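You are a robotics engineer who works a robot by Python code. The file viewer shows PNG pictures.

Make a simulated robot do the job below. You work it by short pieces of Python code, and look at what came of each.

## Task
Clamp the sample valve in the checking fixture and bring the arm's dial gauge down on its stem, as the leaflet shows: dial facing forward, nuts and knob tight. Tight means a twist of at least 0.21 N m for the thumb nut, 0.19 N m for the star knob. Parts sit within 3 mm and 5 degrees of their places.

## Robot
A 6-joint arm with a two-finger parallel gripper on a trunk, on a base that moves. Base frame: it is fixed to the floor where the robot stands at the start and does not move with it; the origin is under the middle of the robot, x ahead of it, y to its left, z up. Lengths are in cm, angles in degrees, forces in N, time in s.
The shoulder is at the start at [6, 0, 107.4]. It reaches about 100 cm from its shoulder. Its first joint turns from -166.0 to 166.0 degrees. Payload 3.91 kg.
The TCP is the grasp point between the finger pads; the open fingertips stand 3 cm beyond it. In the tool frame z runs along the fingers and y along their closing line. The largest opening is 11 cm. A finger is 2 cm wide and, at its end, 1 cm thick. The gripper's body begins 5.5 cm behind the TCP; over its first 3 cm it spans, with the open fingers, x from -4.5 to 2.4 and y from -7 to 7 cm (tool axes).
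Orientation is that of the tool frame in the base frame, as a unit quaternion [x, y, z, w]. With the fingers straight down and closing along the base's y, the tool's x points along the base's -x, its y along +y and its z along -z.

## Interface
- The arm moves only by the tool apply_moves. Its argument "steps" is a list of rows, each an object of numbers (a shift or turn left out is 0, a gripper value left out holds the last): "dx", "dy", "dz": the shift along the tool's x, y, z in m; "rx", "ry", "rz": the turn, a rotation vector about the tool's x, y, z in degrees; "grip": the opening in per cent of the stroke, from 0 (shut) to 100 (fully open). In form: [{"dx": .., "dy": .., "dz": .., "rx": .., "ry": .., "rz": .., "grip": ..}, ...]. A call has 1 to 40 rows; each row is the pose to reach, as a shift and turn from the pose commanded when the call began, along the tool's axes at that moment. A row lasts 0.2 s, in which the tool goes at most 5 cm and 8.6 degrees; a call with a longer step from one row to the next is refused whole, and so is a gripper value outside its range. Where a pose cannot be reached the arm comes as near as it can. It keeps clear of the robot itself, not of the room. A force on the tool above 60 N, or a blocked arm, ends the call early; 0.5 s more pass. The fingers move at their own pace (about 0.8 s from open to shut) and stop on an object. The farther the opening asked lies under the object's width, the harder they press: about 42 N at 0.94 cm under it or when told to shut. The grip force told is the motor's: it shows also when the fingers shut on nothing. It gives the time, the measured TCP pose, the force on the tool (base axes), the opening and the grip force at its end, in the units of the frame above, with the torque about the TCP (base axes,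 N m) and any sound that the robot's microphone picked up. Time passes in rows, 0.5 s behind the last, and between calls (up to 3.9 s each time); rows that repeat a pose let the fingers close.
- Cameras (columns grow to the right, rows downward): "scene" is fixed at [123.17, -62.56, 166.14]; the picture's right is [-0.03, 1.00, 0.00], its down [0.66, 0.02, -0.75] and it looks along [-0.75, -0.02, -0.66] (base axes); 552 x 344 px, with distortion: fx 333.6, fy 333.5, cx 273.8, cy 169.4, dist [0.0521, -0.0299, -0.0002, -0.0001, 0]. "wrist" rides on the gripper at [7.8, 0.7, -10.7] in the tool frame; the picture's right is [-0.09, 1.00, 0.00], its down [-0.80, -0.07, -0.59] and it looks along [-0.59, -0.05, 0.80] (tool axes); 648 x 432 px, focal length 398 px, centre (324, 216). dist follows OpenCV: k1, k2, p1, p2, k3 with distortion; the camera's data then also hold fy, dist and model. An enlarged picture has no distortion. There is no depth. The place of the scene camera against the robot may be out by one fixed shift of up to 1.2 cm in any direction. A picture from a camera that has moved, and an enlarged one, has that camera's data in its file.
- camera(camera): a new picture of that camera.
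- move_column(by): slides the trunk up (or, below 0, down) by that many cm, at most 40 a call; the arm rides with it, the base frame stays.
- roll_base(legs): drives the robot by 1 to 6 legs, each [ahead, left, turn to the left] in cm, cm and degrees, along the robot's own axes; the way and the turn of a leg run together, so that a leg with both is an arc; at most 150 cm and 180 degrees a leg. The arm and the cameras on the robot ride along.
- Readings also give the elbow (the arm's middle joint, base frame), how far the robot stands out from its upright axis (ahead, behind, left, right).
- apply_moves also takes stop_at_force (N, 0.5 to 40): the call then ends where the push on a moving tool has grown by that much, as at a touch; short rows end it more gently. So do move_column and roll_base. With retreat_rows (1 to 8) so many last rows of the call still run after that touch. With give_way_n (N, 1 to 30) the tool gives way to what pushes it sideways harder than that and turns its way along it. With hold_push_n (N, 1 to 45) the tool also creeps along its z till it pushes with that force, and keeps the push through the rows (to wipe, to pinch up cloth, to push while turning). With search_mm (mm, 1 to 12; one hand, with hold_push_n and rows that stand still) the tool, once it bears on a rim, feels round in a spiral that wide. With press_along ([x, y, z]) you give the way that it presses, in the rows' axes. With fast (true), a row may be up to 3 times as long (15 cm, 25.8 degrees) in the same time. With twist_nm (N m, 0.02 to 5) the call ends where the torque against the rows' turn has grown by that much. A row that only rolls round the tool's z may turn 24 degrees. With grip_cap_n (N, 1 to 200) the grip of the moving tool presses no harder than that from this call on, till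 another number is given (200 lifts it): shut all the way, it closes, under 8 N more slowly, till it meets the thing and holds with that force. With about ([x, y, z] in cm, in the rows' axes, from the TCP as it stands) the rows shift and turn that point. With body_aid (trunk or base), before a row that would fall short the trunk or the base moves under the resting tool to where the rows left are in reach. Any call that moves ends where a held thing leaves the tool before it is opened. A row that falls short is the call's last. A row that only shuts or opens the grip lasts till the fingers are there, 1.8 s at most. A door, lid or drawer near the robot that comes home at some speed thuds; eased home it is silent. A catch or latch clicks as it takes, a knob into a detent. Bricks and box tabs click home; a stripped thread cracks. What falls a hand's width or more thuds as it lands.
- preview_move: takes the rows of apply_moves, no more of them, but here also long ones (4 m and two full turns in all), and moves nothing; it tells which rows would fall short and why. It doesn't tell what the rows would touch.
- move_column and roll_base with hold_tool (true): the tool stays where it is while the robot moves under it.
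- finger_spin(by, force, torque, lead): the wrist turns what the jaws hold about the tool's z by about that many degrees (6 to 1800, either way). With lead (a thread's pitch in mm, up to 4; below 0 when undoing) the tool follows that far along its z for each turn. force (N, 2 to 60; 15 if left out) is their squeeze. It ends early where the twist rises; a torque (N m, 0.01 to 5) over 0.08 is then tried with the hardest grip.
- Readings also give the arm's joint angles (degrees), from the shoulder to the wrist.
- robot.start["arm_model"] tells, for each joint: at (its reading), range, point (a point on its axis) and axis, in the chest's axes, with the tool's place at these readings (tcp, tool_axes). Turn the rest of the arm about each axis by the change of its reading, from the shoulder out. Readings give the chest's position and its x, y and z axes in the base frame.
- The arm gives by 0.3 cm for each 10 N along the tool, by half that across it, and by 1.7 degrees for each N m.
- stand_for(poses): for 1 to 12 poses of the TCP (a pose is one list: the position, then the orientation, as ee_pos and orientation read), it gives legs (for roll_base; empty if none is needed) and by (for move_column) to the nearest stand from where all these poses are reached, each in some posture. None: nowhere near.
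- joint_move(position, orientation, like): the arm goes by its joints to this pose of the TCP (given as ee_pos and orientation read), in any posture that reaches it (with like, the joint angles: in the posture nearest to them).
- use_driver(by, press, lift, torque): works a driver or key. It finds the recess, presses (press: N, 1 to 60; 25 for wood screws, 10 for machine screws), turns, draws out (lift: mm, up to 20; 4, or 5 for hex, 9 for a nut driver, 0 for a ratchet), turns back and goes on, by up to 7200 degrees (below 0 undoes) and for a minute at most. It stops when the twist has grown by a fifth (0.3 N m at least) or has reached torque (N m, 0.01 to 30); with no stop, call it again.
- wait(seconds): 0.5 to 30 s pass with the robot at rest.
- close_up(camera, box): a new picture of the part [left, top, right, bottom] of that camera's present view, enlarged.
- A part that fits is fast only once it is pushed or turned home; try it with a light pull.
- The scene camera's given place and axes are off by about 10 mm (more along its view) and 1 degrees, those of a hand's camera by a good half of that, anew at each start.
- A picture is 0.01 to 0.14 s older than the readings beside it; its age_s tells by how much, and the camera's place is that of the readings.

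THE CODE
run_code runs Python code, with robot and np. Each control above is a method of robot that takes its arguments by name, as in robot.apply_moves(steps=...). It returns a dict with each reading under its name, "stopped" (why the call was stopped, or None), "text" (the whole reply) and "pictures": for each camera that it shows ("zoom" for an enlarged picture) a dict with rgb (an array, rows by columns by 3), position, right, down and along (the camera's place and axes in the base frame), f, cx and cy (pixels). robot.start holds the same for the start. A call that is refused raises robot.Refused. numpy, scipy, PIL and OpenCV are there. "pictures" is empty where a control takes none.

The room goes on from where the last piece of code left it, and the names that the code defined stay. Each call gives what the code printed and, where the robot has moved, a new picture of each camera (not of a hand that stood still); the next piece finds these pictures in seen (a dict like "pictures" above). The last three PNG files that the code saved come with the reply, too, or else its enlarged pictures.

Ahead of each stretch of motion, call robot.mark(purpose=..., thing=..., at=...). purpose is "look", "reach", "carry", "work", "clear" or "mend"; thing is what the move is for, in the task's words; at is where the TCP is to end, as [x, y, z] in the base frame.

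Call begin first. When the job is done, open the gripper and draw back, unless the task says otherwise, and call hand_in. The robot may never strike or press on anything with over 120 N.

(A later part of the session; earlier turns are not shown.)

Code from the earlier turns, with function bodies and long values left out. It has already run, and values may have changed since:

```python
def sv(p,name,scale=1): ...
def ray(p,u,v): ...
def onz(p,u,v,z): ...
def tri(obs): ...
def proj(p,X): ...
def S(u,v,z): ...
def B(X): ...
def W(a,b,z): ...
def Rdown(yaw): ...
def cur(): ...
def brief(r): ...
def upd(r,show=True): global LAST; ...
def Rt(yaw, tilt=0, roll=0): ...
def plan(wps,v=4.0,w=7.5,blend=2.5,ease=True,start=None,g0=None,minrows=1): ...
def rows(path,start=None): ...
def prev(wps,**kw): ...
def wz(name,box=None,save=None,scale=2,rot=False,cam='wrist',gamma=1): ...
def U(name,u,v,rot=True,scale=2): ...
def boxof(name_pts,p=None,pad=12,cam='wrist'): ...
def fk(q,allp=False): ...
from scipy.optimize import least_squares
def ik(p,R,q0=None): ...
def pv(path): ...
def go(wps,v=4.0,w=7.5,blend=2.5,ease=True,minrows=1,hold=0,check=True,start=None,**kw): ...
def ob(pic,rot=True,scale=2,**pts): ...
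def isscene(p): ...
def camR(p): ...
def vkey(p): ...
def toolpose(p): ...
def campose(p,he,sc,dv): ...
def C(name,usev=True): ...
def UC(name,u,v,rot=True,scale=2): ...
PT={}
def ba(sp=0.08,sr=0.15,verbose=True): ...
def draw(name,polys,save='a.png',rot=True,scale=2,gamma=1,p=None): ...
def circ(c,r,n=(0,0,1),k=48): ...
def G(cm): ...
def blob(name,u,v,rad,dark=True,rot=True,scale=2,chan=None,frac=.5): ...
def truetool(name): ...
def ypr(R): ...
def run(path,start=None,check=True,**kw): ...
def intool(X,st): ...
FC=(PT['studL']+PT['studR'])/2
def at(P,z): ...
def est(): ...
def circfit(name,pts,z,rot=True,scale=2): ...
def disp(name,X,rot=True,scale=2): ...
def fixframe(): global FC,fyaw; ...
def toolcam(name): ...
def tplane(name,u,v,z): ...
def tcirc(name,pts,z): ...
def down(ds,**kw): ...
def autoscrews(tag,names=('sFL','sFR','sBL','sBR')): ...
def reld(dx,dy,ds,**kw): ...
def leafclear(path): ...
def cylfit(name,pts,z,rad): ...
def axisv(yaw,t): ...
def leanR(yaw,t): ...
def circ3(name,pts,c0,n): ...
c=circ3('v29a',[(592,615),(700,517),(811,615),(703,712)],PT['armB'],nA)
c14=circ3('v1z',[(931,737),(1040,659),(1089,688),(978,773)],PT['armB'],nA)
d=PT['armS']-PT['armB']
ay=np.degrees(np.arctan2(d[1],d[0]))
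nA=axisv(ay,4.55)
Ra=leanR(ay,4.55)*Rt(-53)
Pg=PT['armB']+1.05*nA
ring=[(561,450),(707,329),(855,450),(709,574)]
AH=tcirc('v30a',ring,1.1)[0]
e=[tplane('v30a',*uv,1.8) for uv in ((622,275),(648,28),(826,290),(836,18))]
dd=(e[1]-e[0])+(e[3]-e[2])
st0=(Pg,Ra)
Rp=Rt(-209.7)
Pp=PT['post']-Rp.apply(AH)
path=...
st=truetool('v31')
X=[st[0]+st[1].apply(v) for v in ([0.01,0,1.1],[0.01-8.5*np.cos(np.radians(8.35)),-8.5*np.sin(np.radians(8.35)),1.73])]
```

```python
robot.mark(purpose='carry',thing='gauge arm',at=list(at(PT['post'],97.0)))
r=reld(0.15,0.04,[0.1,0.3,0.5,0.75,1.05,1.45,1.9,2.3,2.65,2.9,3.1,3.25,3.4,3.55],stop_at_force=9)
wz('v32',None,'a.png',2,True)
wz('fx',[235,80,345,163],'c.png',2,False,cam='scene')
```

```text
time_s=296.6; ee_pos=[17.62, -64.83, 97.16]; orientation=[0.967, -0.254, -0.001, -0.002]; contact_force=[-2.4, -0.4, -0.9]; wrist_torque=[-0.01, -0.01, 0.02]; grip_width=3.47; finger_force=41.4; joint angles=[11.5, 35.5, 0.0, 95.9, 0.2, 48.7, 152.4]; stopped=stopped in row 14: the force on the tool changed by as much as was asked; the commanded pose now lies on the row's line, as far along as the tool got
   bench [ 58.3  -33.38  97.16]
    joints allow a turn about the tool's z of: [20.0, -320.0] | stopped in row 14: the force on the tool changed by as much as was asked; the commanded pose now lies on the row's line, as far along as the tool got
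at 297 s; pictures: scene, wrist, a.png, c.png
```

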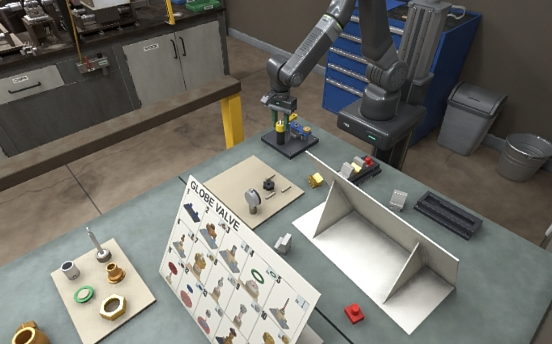

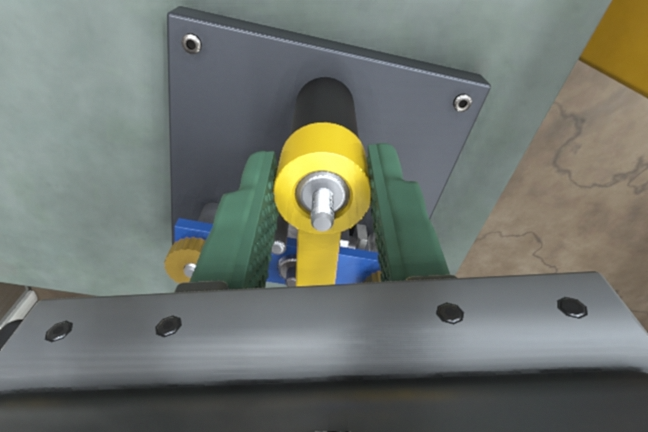

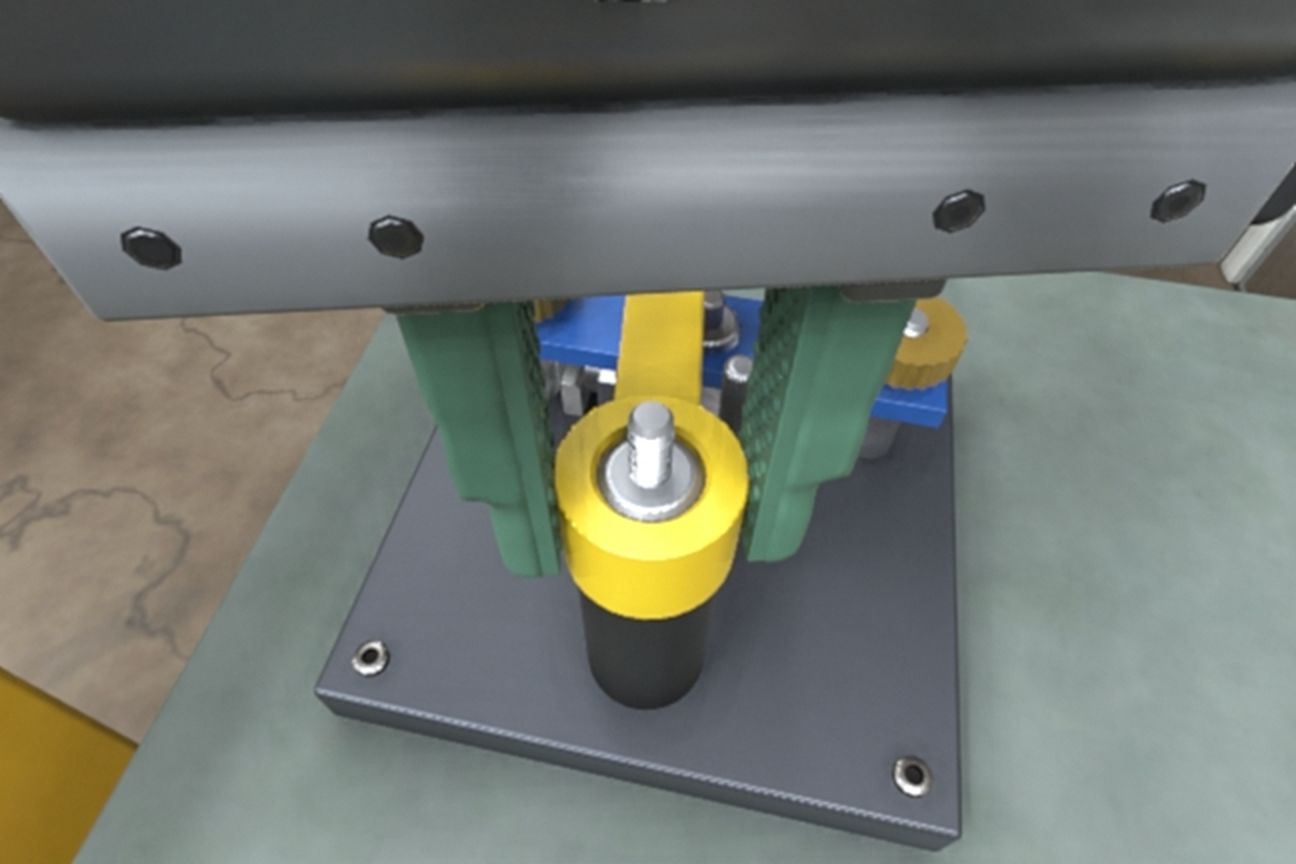

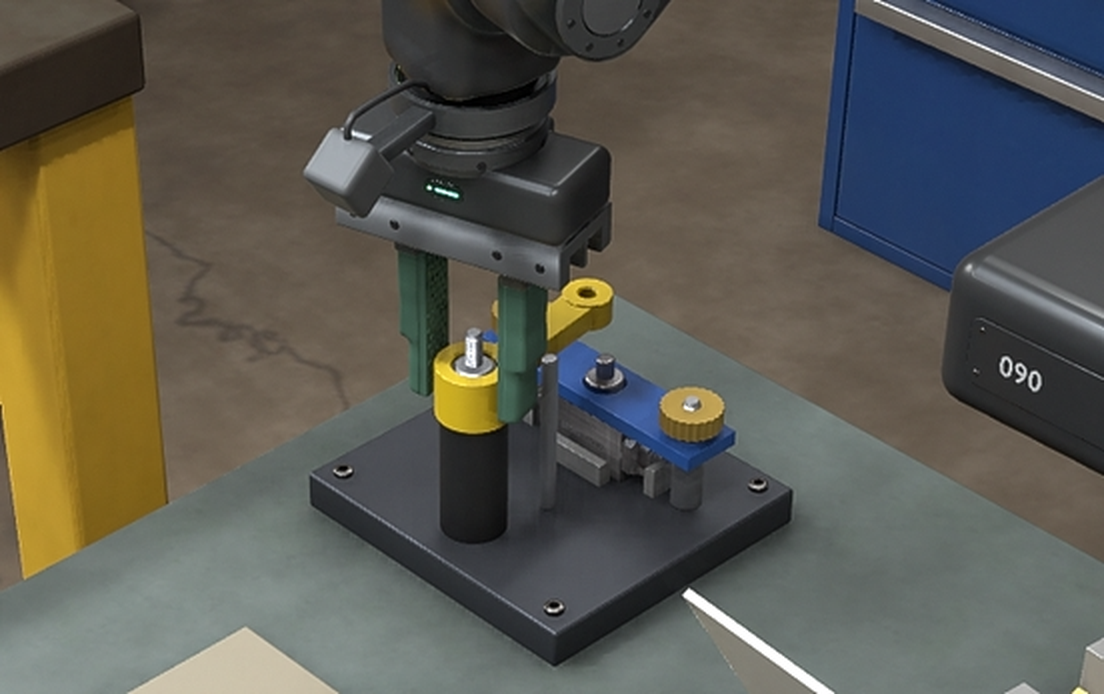

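```python
robot.mark(purpose='work',thing='gauge arm',at=list(at(PT['post'],97.1)))
r=upd(robot.apply_moves(steps=[dict(rz=a) for a in (2,4,5.8,7,7.7,8.2,8.7,9.2,9.7,10.2)],twist_nm=0.12))
wz('v33',None,'a.png',2,True)
wz('v33a',[235,175,400,290],'b.png',2,True)
wz('fx',[245,100,337,163],'c.png',2,False,cam='scene')
```

```text
time_s=298.9; ee_pos=[17.63, -64.96, 97.04]; orientation=[0.944, -0.33, -0.001, -0.002]; contact_force=[-1.3, -0.2, -0.7]; wrist_torque=[-0.05, 0.01, 0.06]; grip_width=3.47; finger_force=41.2; joint angles=[11.6, 35.6, 0.0, 95.8, 0.1, 48.8, 161.4]; stopped=stopped in row 10: the torque grew by the amount asked; the commanded pose is now the measured one
   bench [ 58.4  -33.47  97.04]
    joints allow a turn about the tool's z of: [10.0, -330.0] | stopped in row 10: the torque grew by the amount asked; the commanded pose is now the measured one
at 299 s; pictures: scene, wrist, a.png, b.png, c.png
```

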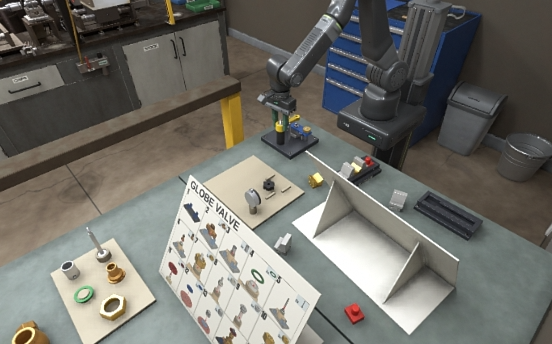

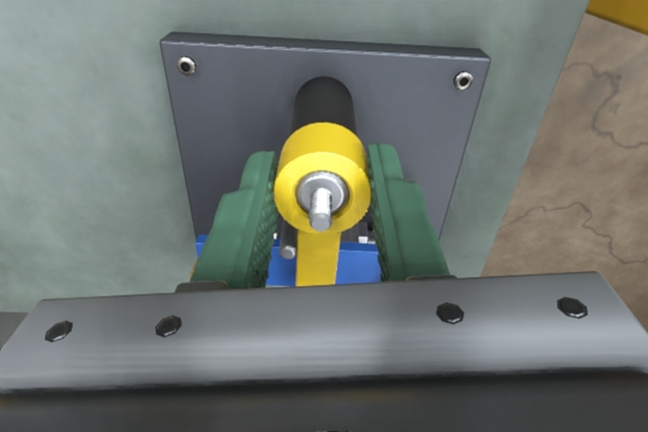

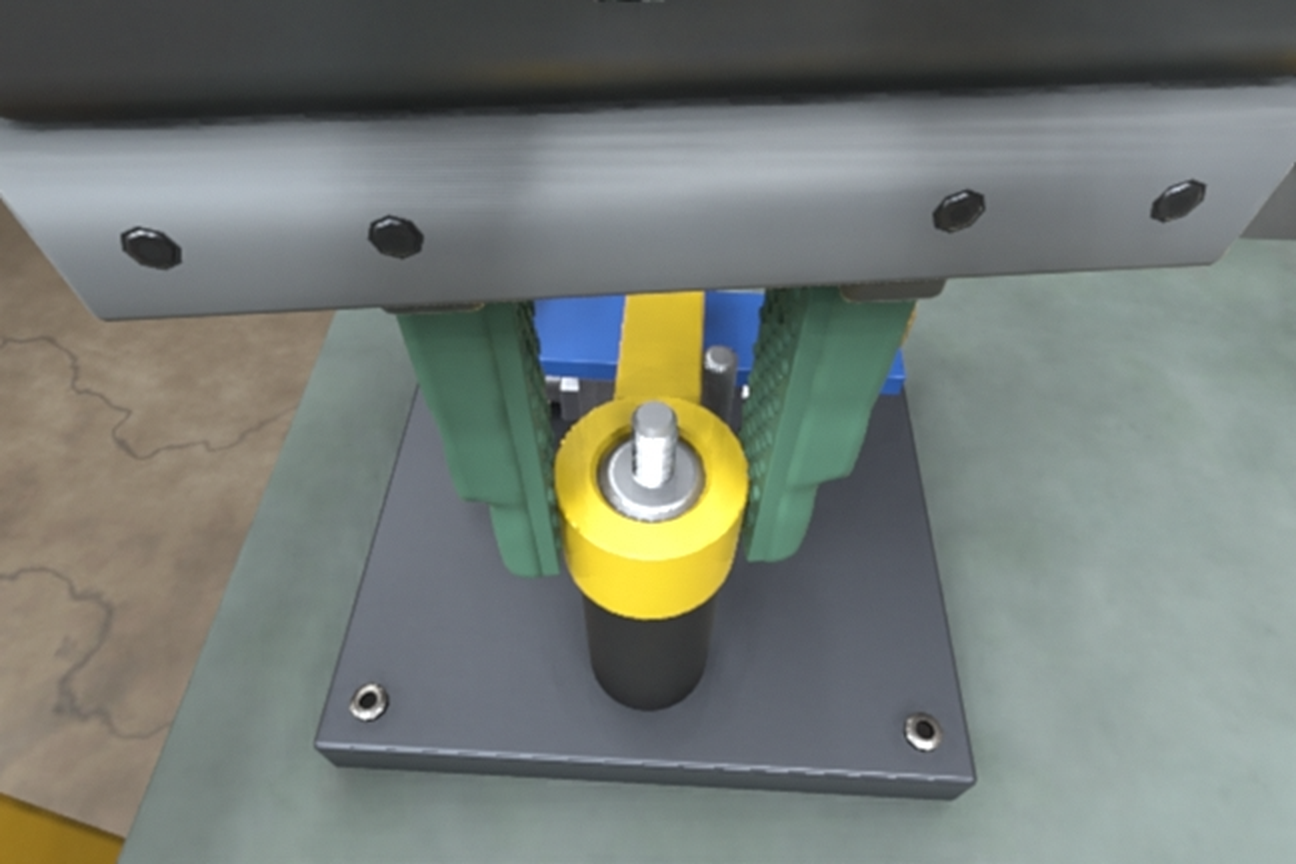

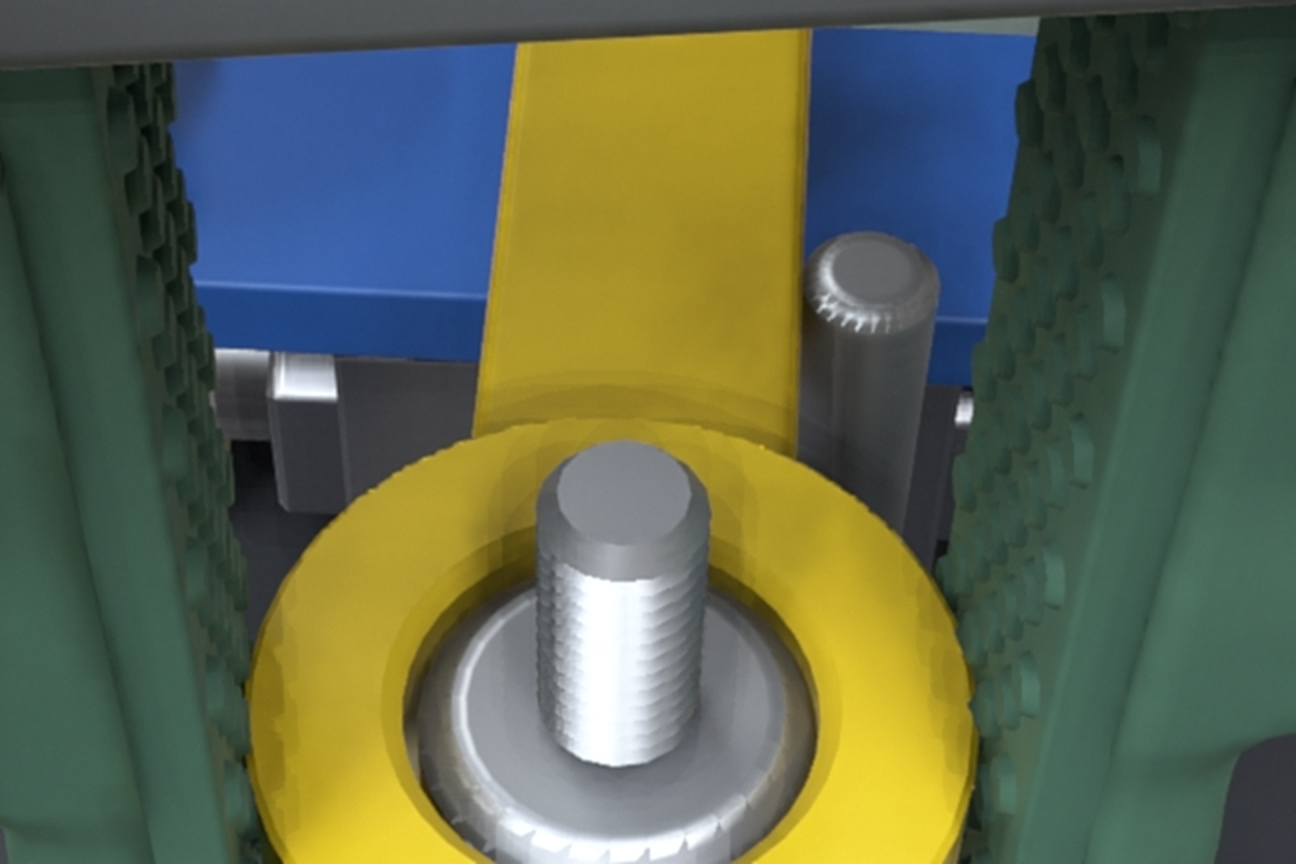

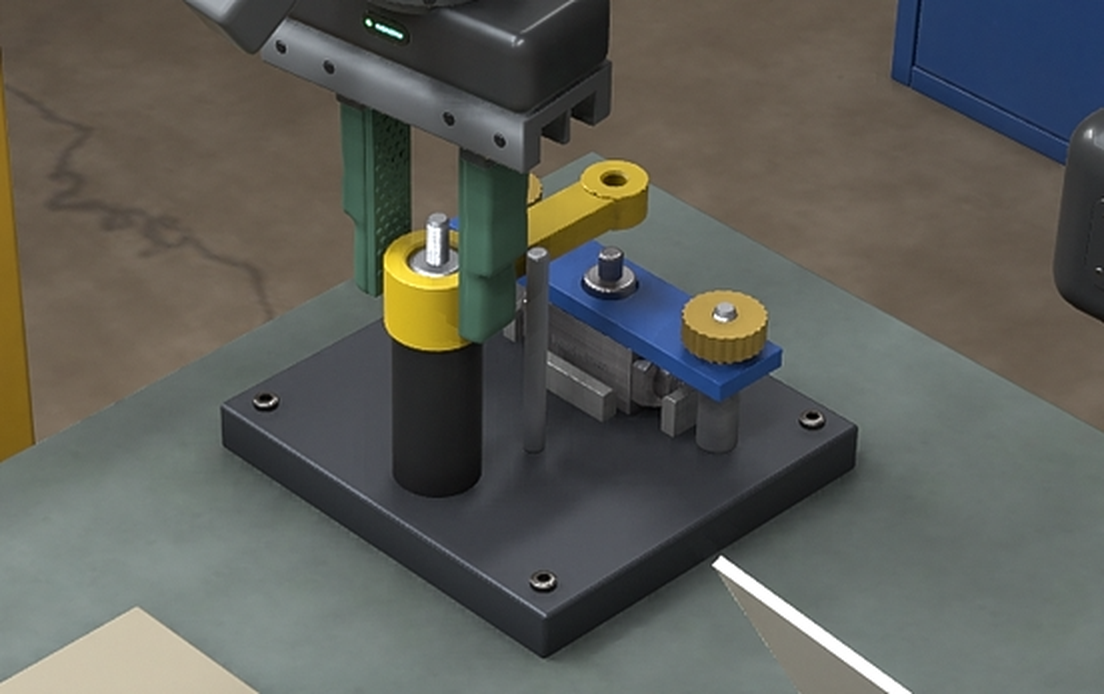

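```python
K=PT['knob']; angs=[]
for nm,uvs in (('v25k',[(657,194),(1135,590),(195,373)]),('v26',[(925,715),(1029,797),(835,753)]),('v29',[(146,420),(19,525),(72,574),(188,456)])):
    c=onz(*UC(nm,*{'v25k':(652,755),'v26':(932,827),'v29':(109,491)}[nm]),K[2])
    for uv in uvs:
        d=onz(*UC(nm,*uv),K[2])-c; a=np.degrees(np.arctan2(d[1],d[0]))%60; angs.append(a); print(nm,round(a,1),round(np.linalg.norm(d),2))
la=np.median(angs); print(la)
# closing axis = yaw+90 must lie in a valley (la+30 mod 60)  ->  yaw = la (mod 60)
ky=la-120 if la<35 else la-180+60*(la<50); print('yaw',ky)
st=est(); y=ypr(st[1]); st=(st[0],Rt(y[0],y[1]*.7,y[2]*.7))
robot.mark(purpose='clear',thing='gauge arm',at=list(at(st[0],102)))
r=run([(st[0],st[1],G(5.6))],st)
Rk=Rt(ky)
robot.mark(purpose='reach',thing='star knob',at=list(at(K,89.95)))
path=plan([(at(st[0],103),st[1]),(W(69,-25,102),Rt(-150)),(at(K,98),Rk),(at(K,93.8),None)],start=st,blend=2.5,w=8.3)
print(leafclear(path))
r=run(path,st)
wz('v34',None,'a.png',2,True)
wz('v34a',[235,80,415,205],'b.png',2,True)
wz('fx',[245,100,337,163],'c.png',2,False,cam='scene')
```

```text
v25k 57.6 2.08
v25k 54.5 2.06
v25k 57.4 2.09
v26 0.1 2.07
v26 53.2 2.03
v26 59.3 2.09
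v29 56.4 2.06
v29 59.3 2.02
v29 0.2 2.13
v29 3.9 1.89
55.47312327039237
yaw -124.52687672960764
time_s=299.7; ee_pos=[17.64, -64.92, 97.25]; orientation=[0.944, -0.33, -0.002, -0.002]; contact_force=[-0.2, 0.1, 0.6]; wrist_torque=[0.0, 0.02, 0.01]; grip_width=5.57; finger_force=0.1; joint angles=[11.6, 35.6, 0.0, 95.7, 0.1, 48.9, 161.4]; stopped=None
   bench [ 58.38 -33.43  97.25]
    mean force: [-0.78, 0.16, -0.77] | joints allow a turn about the tool's z of: [10.0, -330.0]
(array([27.3, 28. , 27. , 25.6, 24.2, 22.7, 21.3, 19.9, 18.5, 17.1, 15. , 11.9,  8.8,  6.4,  5.9,  5.9]), array([-5.47, 55.14,  0.  , 63.53,  0.05, 61.23, 84.55]))
time_s=303.5; ee_pos=[42.1, -68.36, 93.83]; orientation=[0.885, 0.465, 0.0, -0.003]; contact_force=[0.0, 0.1, 0.5]; wrist_torque=[-0.02, -0.01, 0.0]; grip_width=5.57; finger_force=0.0; joint angles=[-5.5, 55.0, 0.0, 63.4, 0.2, 61.6, 84.5]; stopped=None
   bench [ 78.11 -18.57  93.83]
    joints allow a turn about the tool's z of: [80.0, -250.0]
at 304 s; pictures: scene, wrist, a.png, b.png, c.png
```

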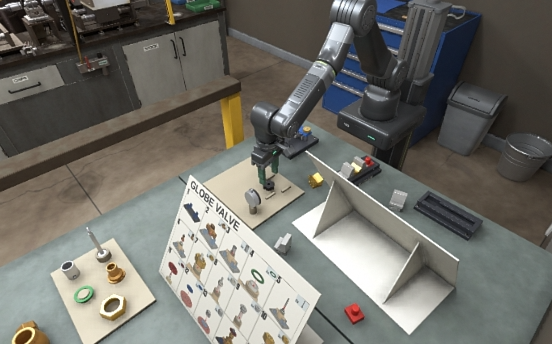

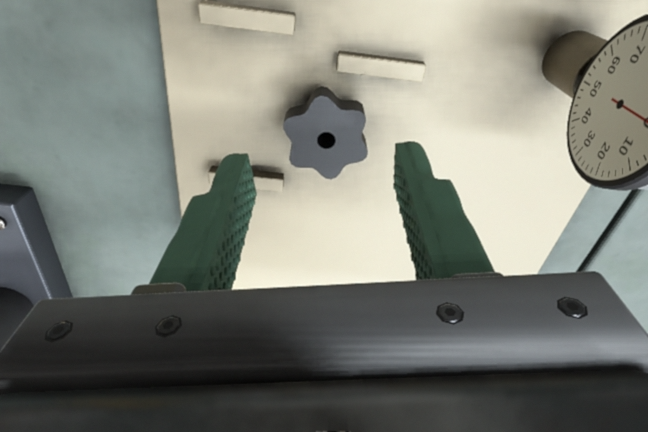

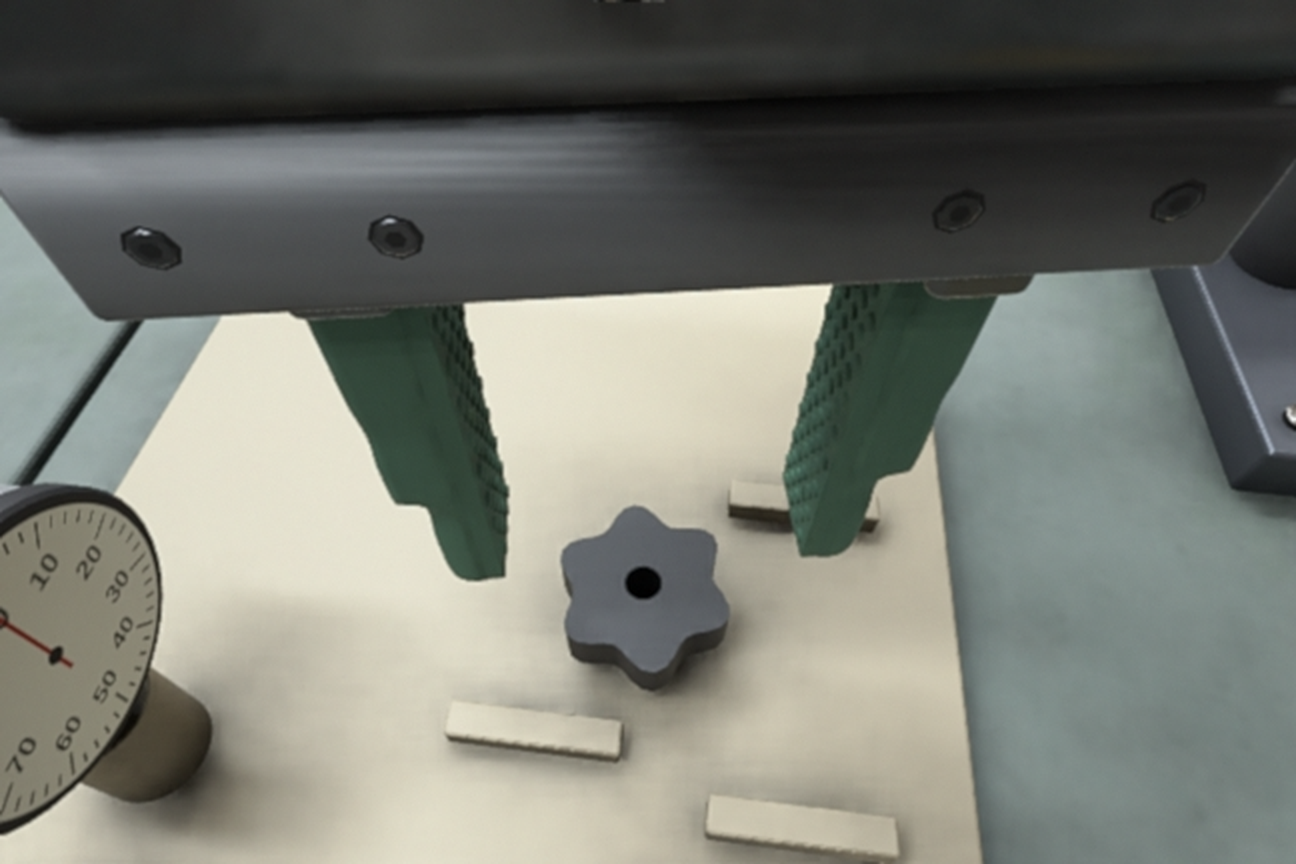

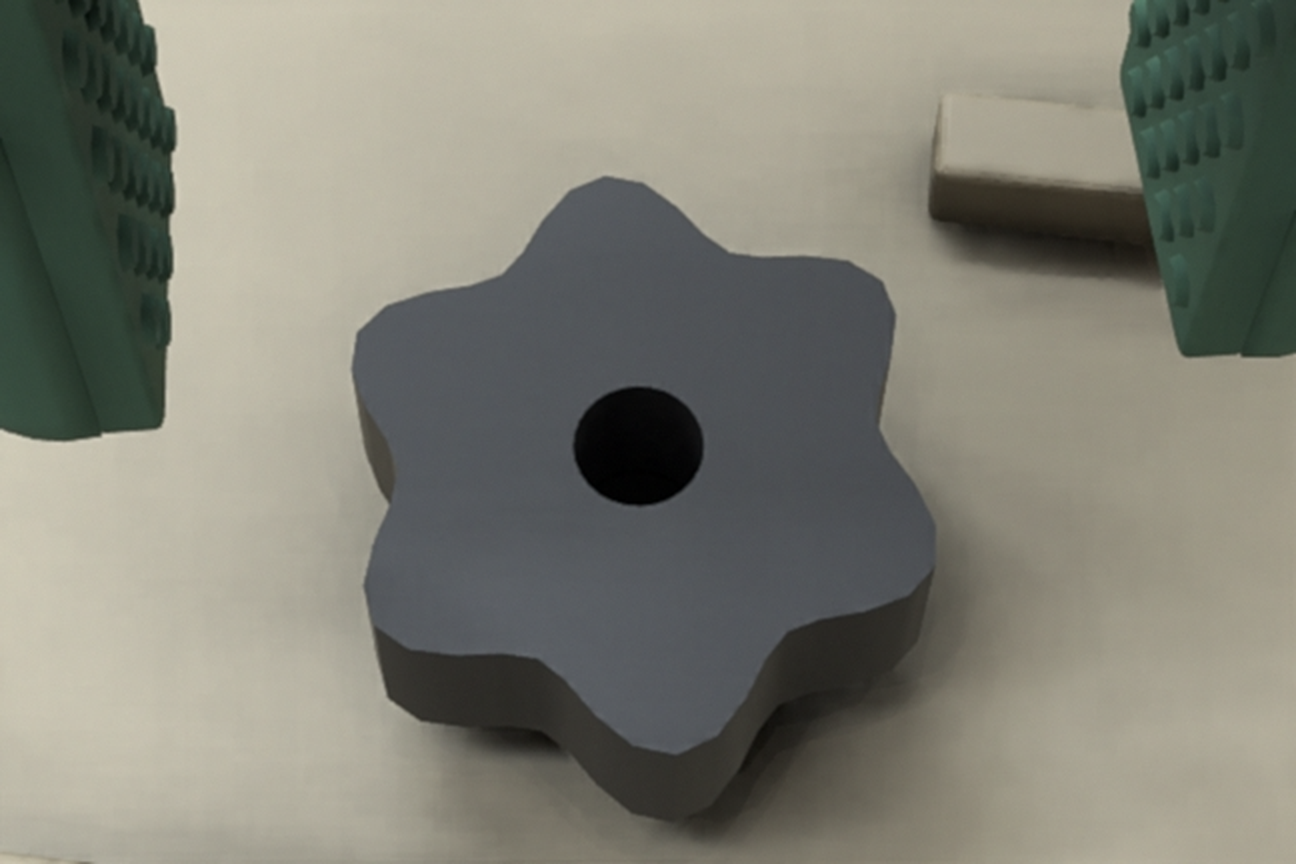

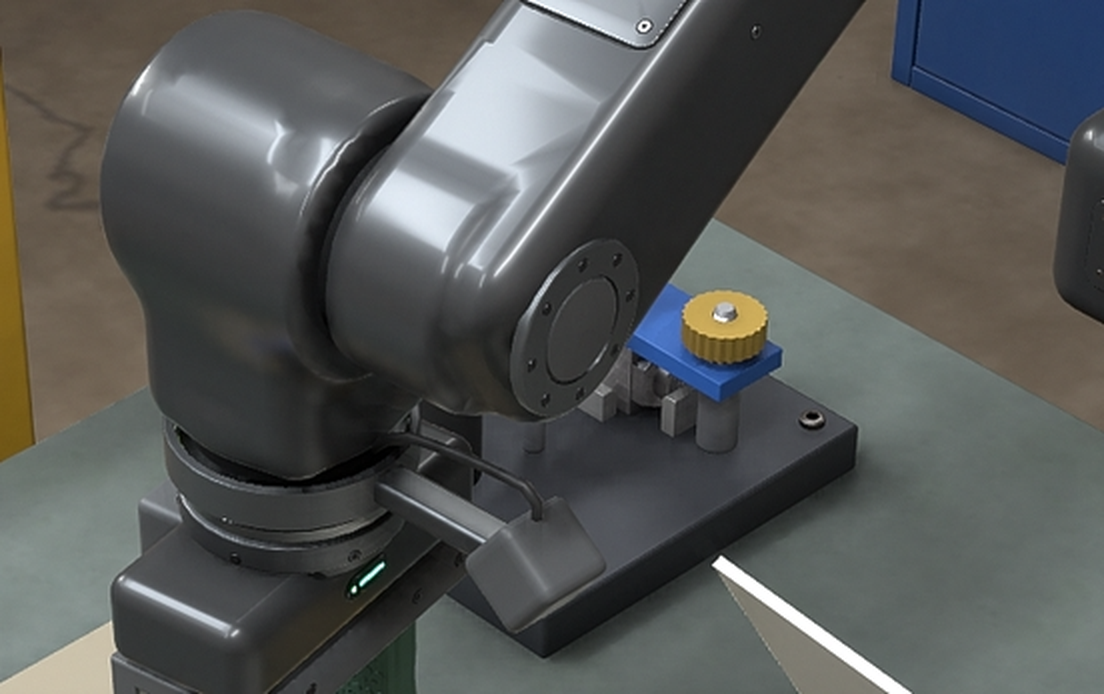

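```python
ob('v34a',knob=(638.5,446)); ob('v34',dial=(55,654)); ba(verbose=False); fixframe()
K=PT['knob']; st=truetool('v34'); print(B(K),B(st[0]),ypr(st[1]))
kt=[(606,176),(882,281),(933,571),(676,755),(373,627),(358,331)]
X=np.array([onz(*UC('v34a',*uv),K[2]) for uv in kt]); d=X-K; a=np.degrees(np.arctan2(d[:,1],d[:,0])); print(a%60,np.linalg.norm(d,axis=1),B(X.mean(0)))
for z in (86.8,86.9,87.0): print(z,B(onz(*UC('v34a',672,820),z)),B(X[3]))
ky=-180+np.mean((a+30)%60-30+60); print(ky)
Rk=Rt(ky); Pg=at(K,K[2]+1.62)
path=plan([(Pg+[0,0,2.2],Rk),(Pg,Rk)],v=2.0,start=st)+[(Pg,Rk,0)]
robot.mark(purpose='reach',thing='star knob',at=list(Pg))
r=run(path,st)
wz('v35',None,'a.png',2,True)
wz('v35a',[225,115,425,255],'b.png',2,True)
```

```text
[ 78.15 -18.76  88.26] [ 78.03 -18.83  93.99] [-124.4    -0.17   -0.22]
[57.21 57.42 56.42 57.6  57.84 57.07] [2.1  2.1  2.1  2.1  2.11 2.09] [ 78.14 -18.75  88.26]
86.8 [ 77.7  -16.78  86.8 ] [ 77.69 -16.71  88.26]
86.9 [ 77.69 -16.75  86.9 ] [ 77.69 -16.71  88.26]
87.0 [ 77.69 -16.72  87.  ] [ 77.69 -16.71  88.26]
-122.73826800516949
time_s=305.8; ee_pos=[42.23, -68.86, 89.83]; orientation=[0.88, 0.476, -0.002, 0.001]; contact_force=[0.8, 0.4, 0.5]; wrist_torque=[0.01, 0.01, 0.03]; grip_width=3.85; finger_force=41.9; joint angles=[-5.6, 58.8, 0.0, 63.7, -0.4, 57.3, 83.6]; stopped=None
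   bench [ 78.55 -18.83  89.83]
    joints allow a turn about the tool's z of: [90.0, -250.0]
at 306 s; pictures: scene, wrist, a.png, b.png
```

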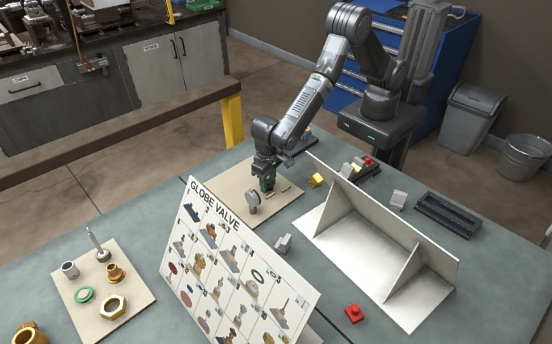

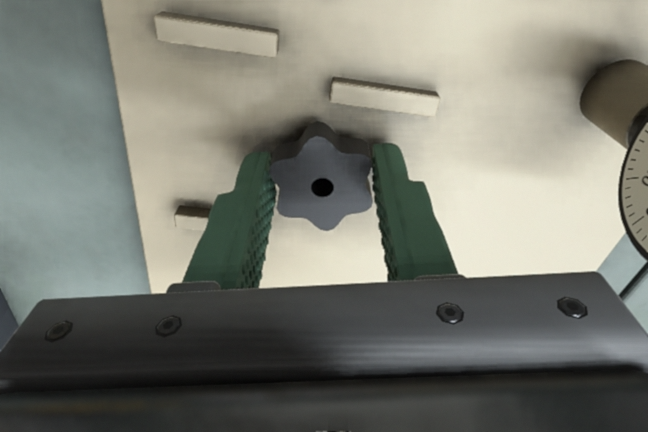

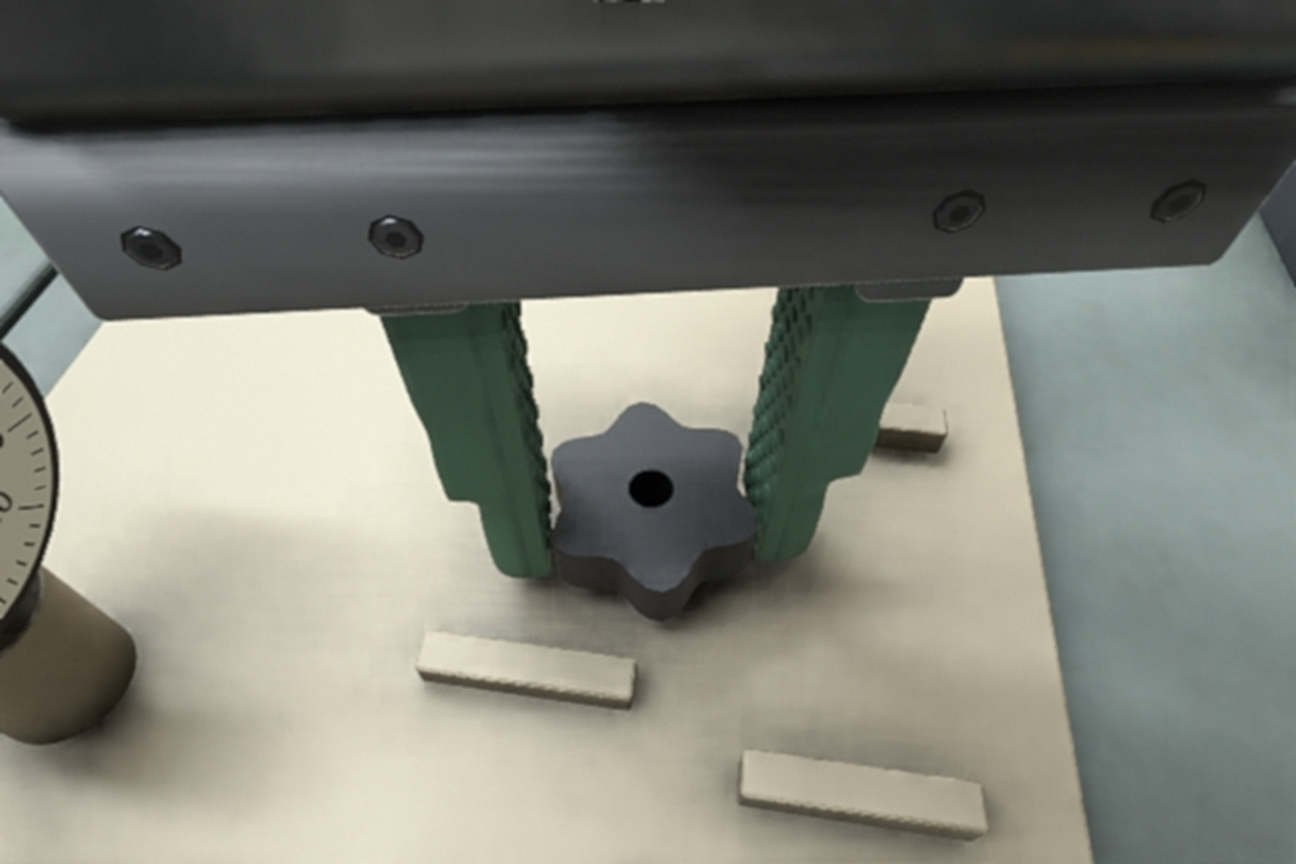

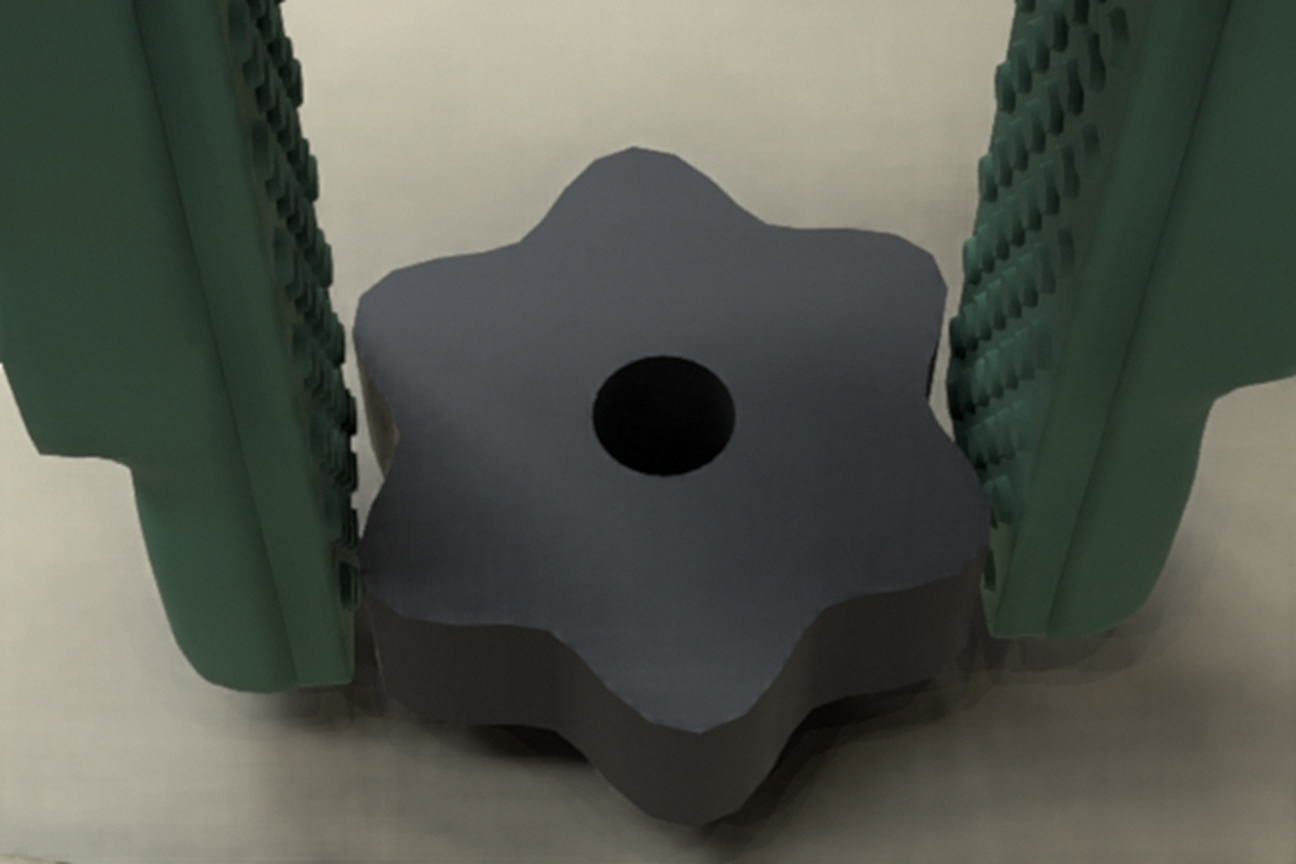

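```python
kt2=[(635,147),(932,254),(977,558),(700,733),(370,595),(359,297)]
for z in (1.5,1.6,1.7):
    X=np.array([tplane('v35a',*uv,z) for uv in kt2]); print(z,X.mean(0),np.linalg.norm(X-X.mean(0),axis=1).mean(),tplane('v35a',664,416,z))
st=est(); print(B(st[0]),ypr(st[1]))
st0=(Pg+W(0.12,0,0),Rk); Rp=Rt(0); Pp=PT['post']
robot.mark(purpose='carry',thing='star knob',at=list(at(Pp,100.3)))
path=plan([(at(st0[0],95),Rk),(W(69,-27,103.5),Rt(-50)),(at(Pp,104.5),Rp),(at(Pp,101.9),None)],start=st0,blend=2.5,w=8.3)
print(leafclear(path))
r=run(path,st0)
wz('v36',None,'a.png',2,True)
wz('v36a',[225,115,425,255],'b.png',2,True)
wz('fx',[245,100,337,163],'c.png',2,False,cam='scene')
```

```text
1.5 [0.18 0.03 1.5 ] 2.0814810422460526 [0.17 0.02 1.5 ]
1.6 [0.12 0.02 1.6 ] 2.098009650679096 [0.1  0.01 1.6 ]
1.7 [0.06 0.02 1.7 ] 2.1145382591121398 [0.04 0.   1.7 ]
[ 78.52 -18.88  89.76] [-123.16    0.25    0.01]
(array([ 5.9,  6.2,  7.1,  8.3,  9.5, 10.9, 12.3, 13.7, 15.2, 16.6, 18.1, 19.7, 21.4, 23. , 24.8, 26.5, 28.2, 28.4, 28.1]), array([ 11.97,  30.3 ,   0.  ,  94.21,   0.14,  55.36, -57.48]))
time_s=310.1; ee_pos=[17.81, -64.76, 101.74]; orientation=[0.003, 1.0, -0.002, -0.004]; contact_force=[0.0, 0.6, -0.5]; wrist_torque=[0.0, 0.03, 0.0]; grip_width=3.85; finger_force=42.3; joint angles=[11.1, 30.6, 0.0, 94.2, -0.4, 55.2, -55.9]; stopped=None
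   bench [ 58.39 -33.2  101.74]
    joints allow a turn about the tool's z of: [220.0, -110.0]
at 310 s; pictures: scene, wrist, a.png, b.png, c.png
```

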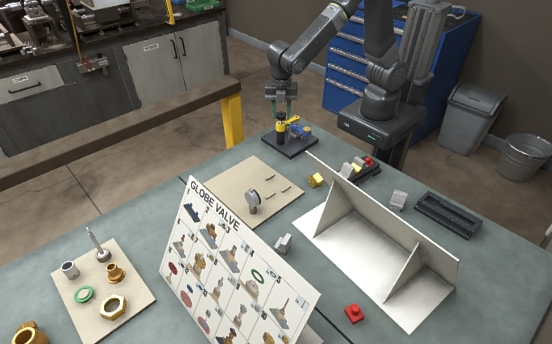

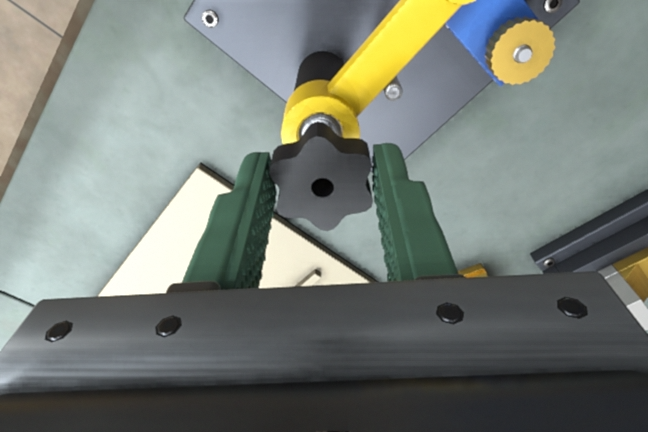

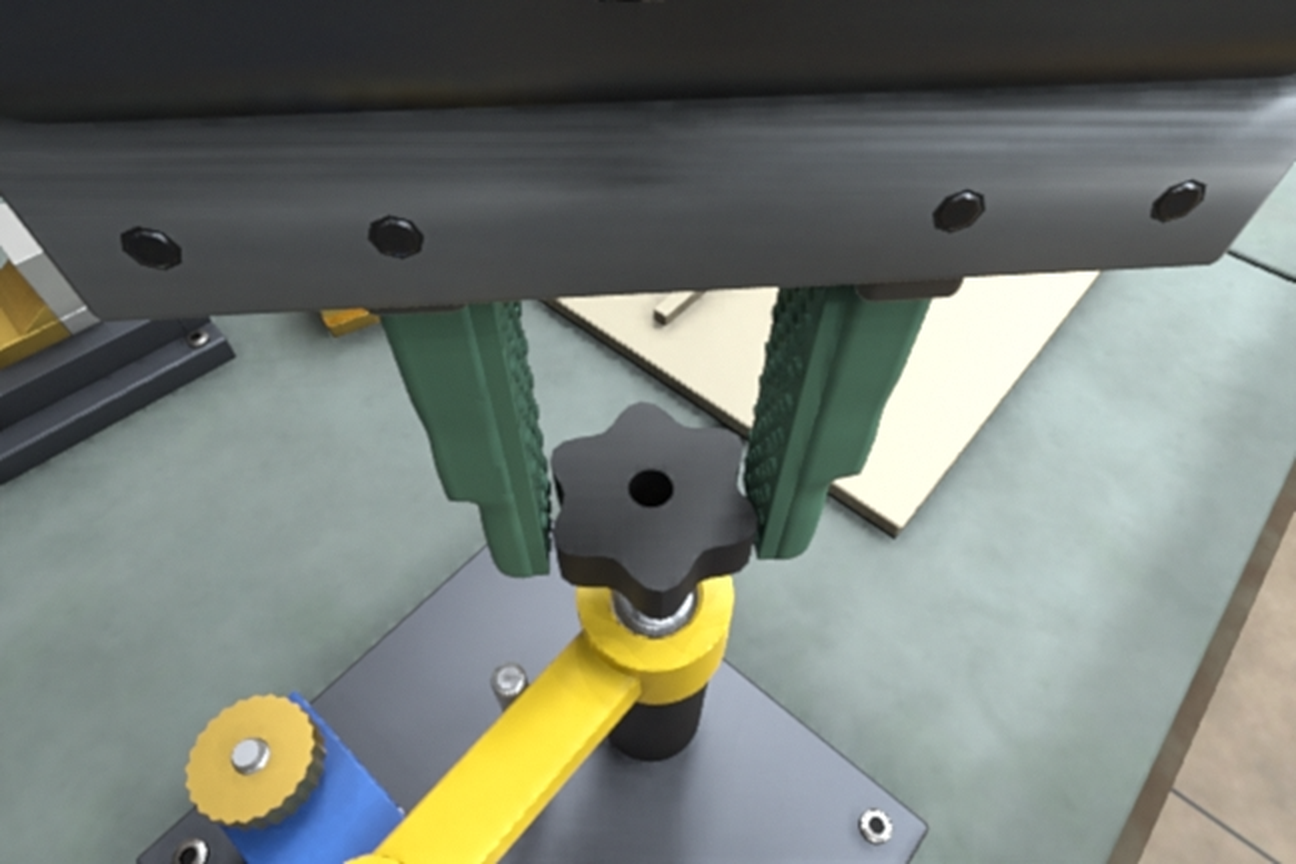

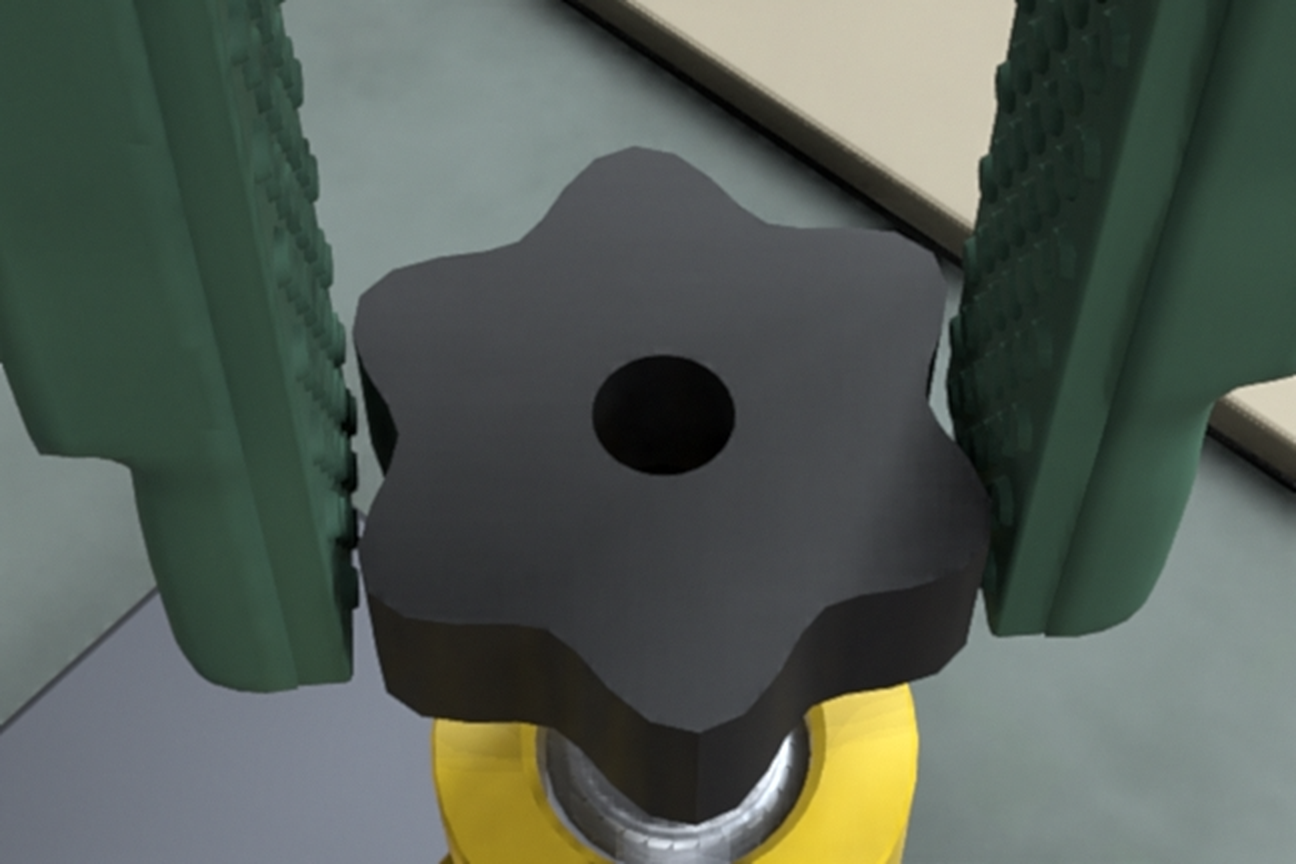

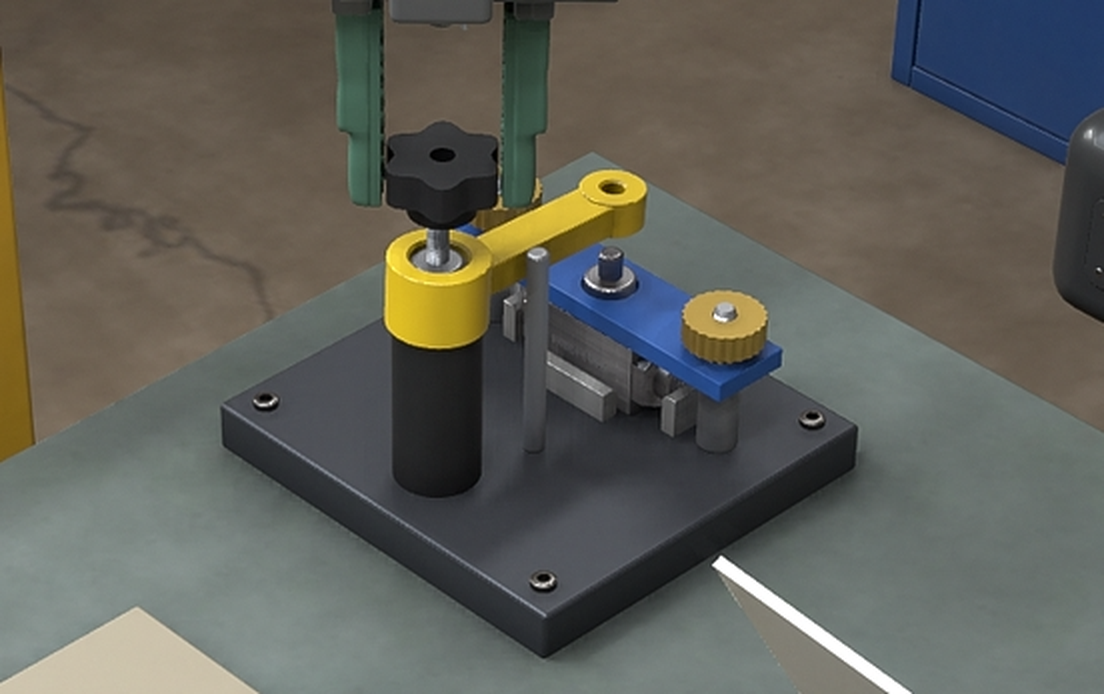

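```python
autoscrews('v36',('sBR',)); wz('v36b',[370,0,580,120],'a.png',2,True)
ob('v36',studL=(248,753),pin=(508,677),sFL=(191,855))
ba(verbose=False); fixframe(); st=truetool('v36'); print(B(st[0]),ypr(st[1]))
print('tip in tool',intool(PT['post'],st),'shoulder',intool(at(PT['post'],96),st))
def eye(u,v,nm='fx'):
    o,d=ray(*UC(nm,u,v,False)); s=least_squares(lambda t:np.linalg.norm((o+d*t[0]-PT['post'])[:2])-8.5,[np.linalg.norm(FC-o)]); return o+d*s.x[0]
print('eye',B(eye(611,188)),'was',B(eye(614,179)),'stem',B(PT['stem3']))
```

```text
sBR [652. 616.] ((652.2, 632.8), array([ 98.54, 119.49])) expected size 94
[ 58.25 -33.16 101.86] [-0.39 -0.28 -0.18]
tip in tool [ 0.23 -0.16  4.24] shoulder [ 0.22 -0.16  5.86]
eye [ 49.7  -33.36  95.04] was [ 49.7  -33.24  95.47] stem [ 49.63 -33.31  92.39]
at 310 s; pictures: a.png
```

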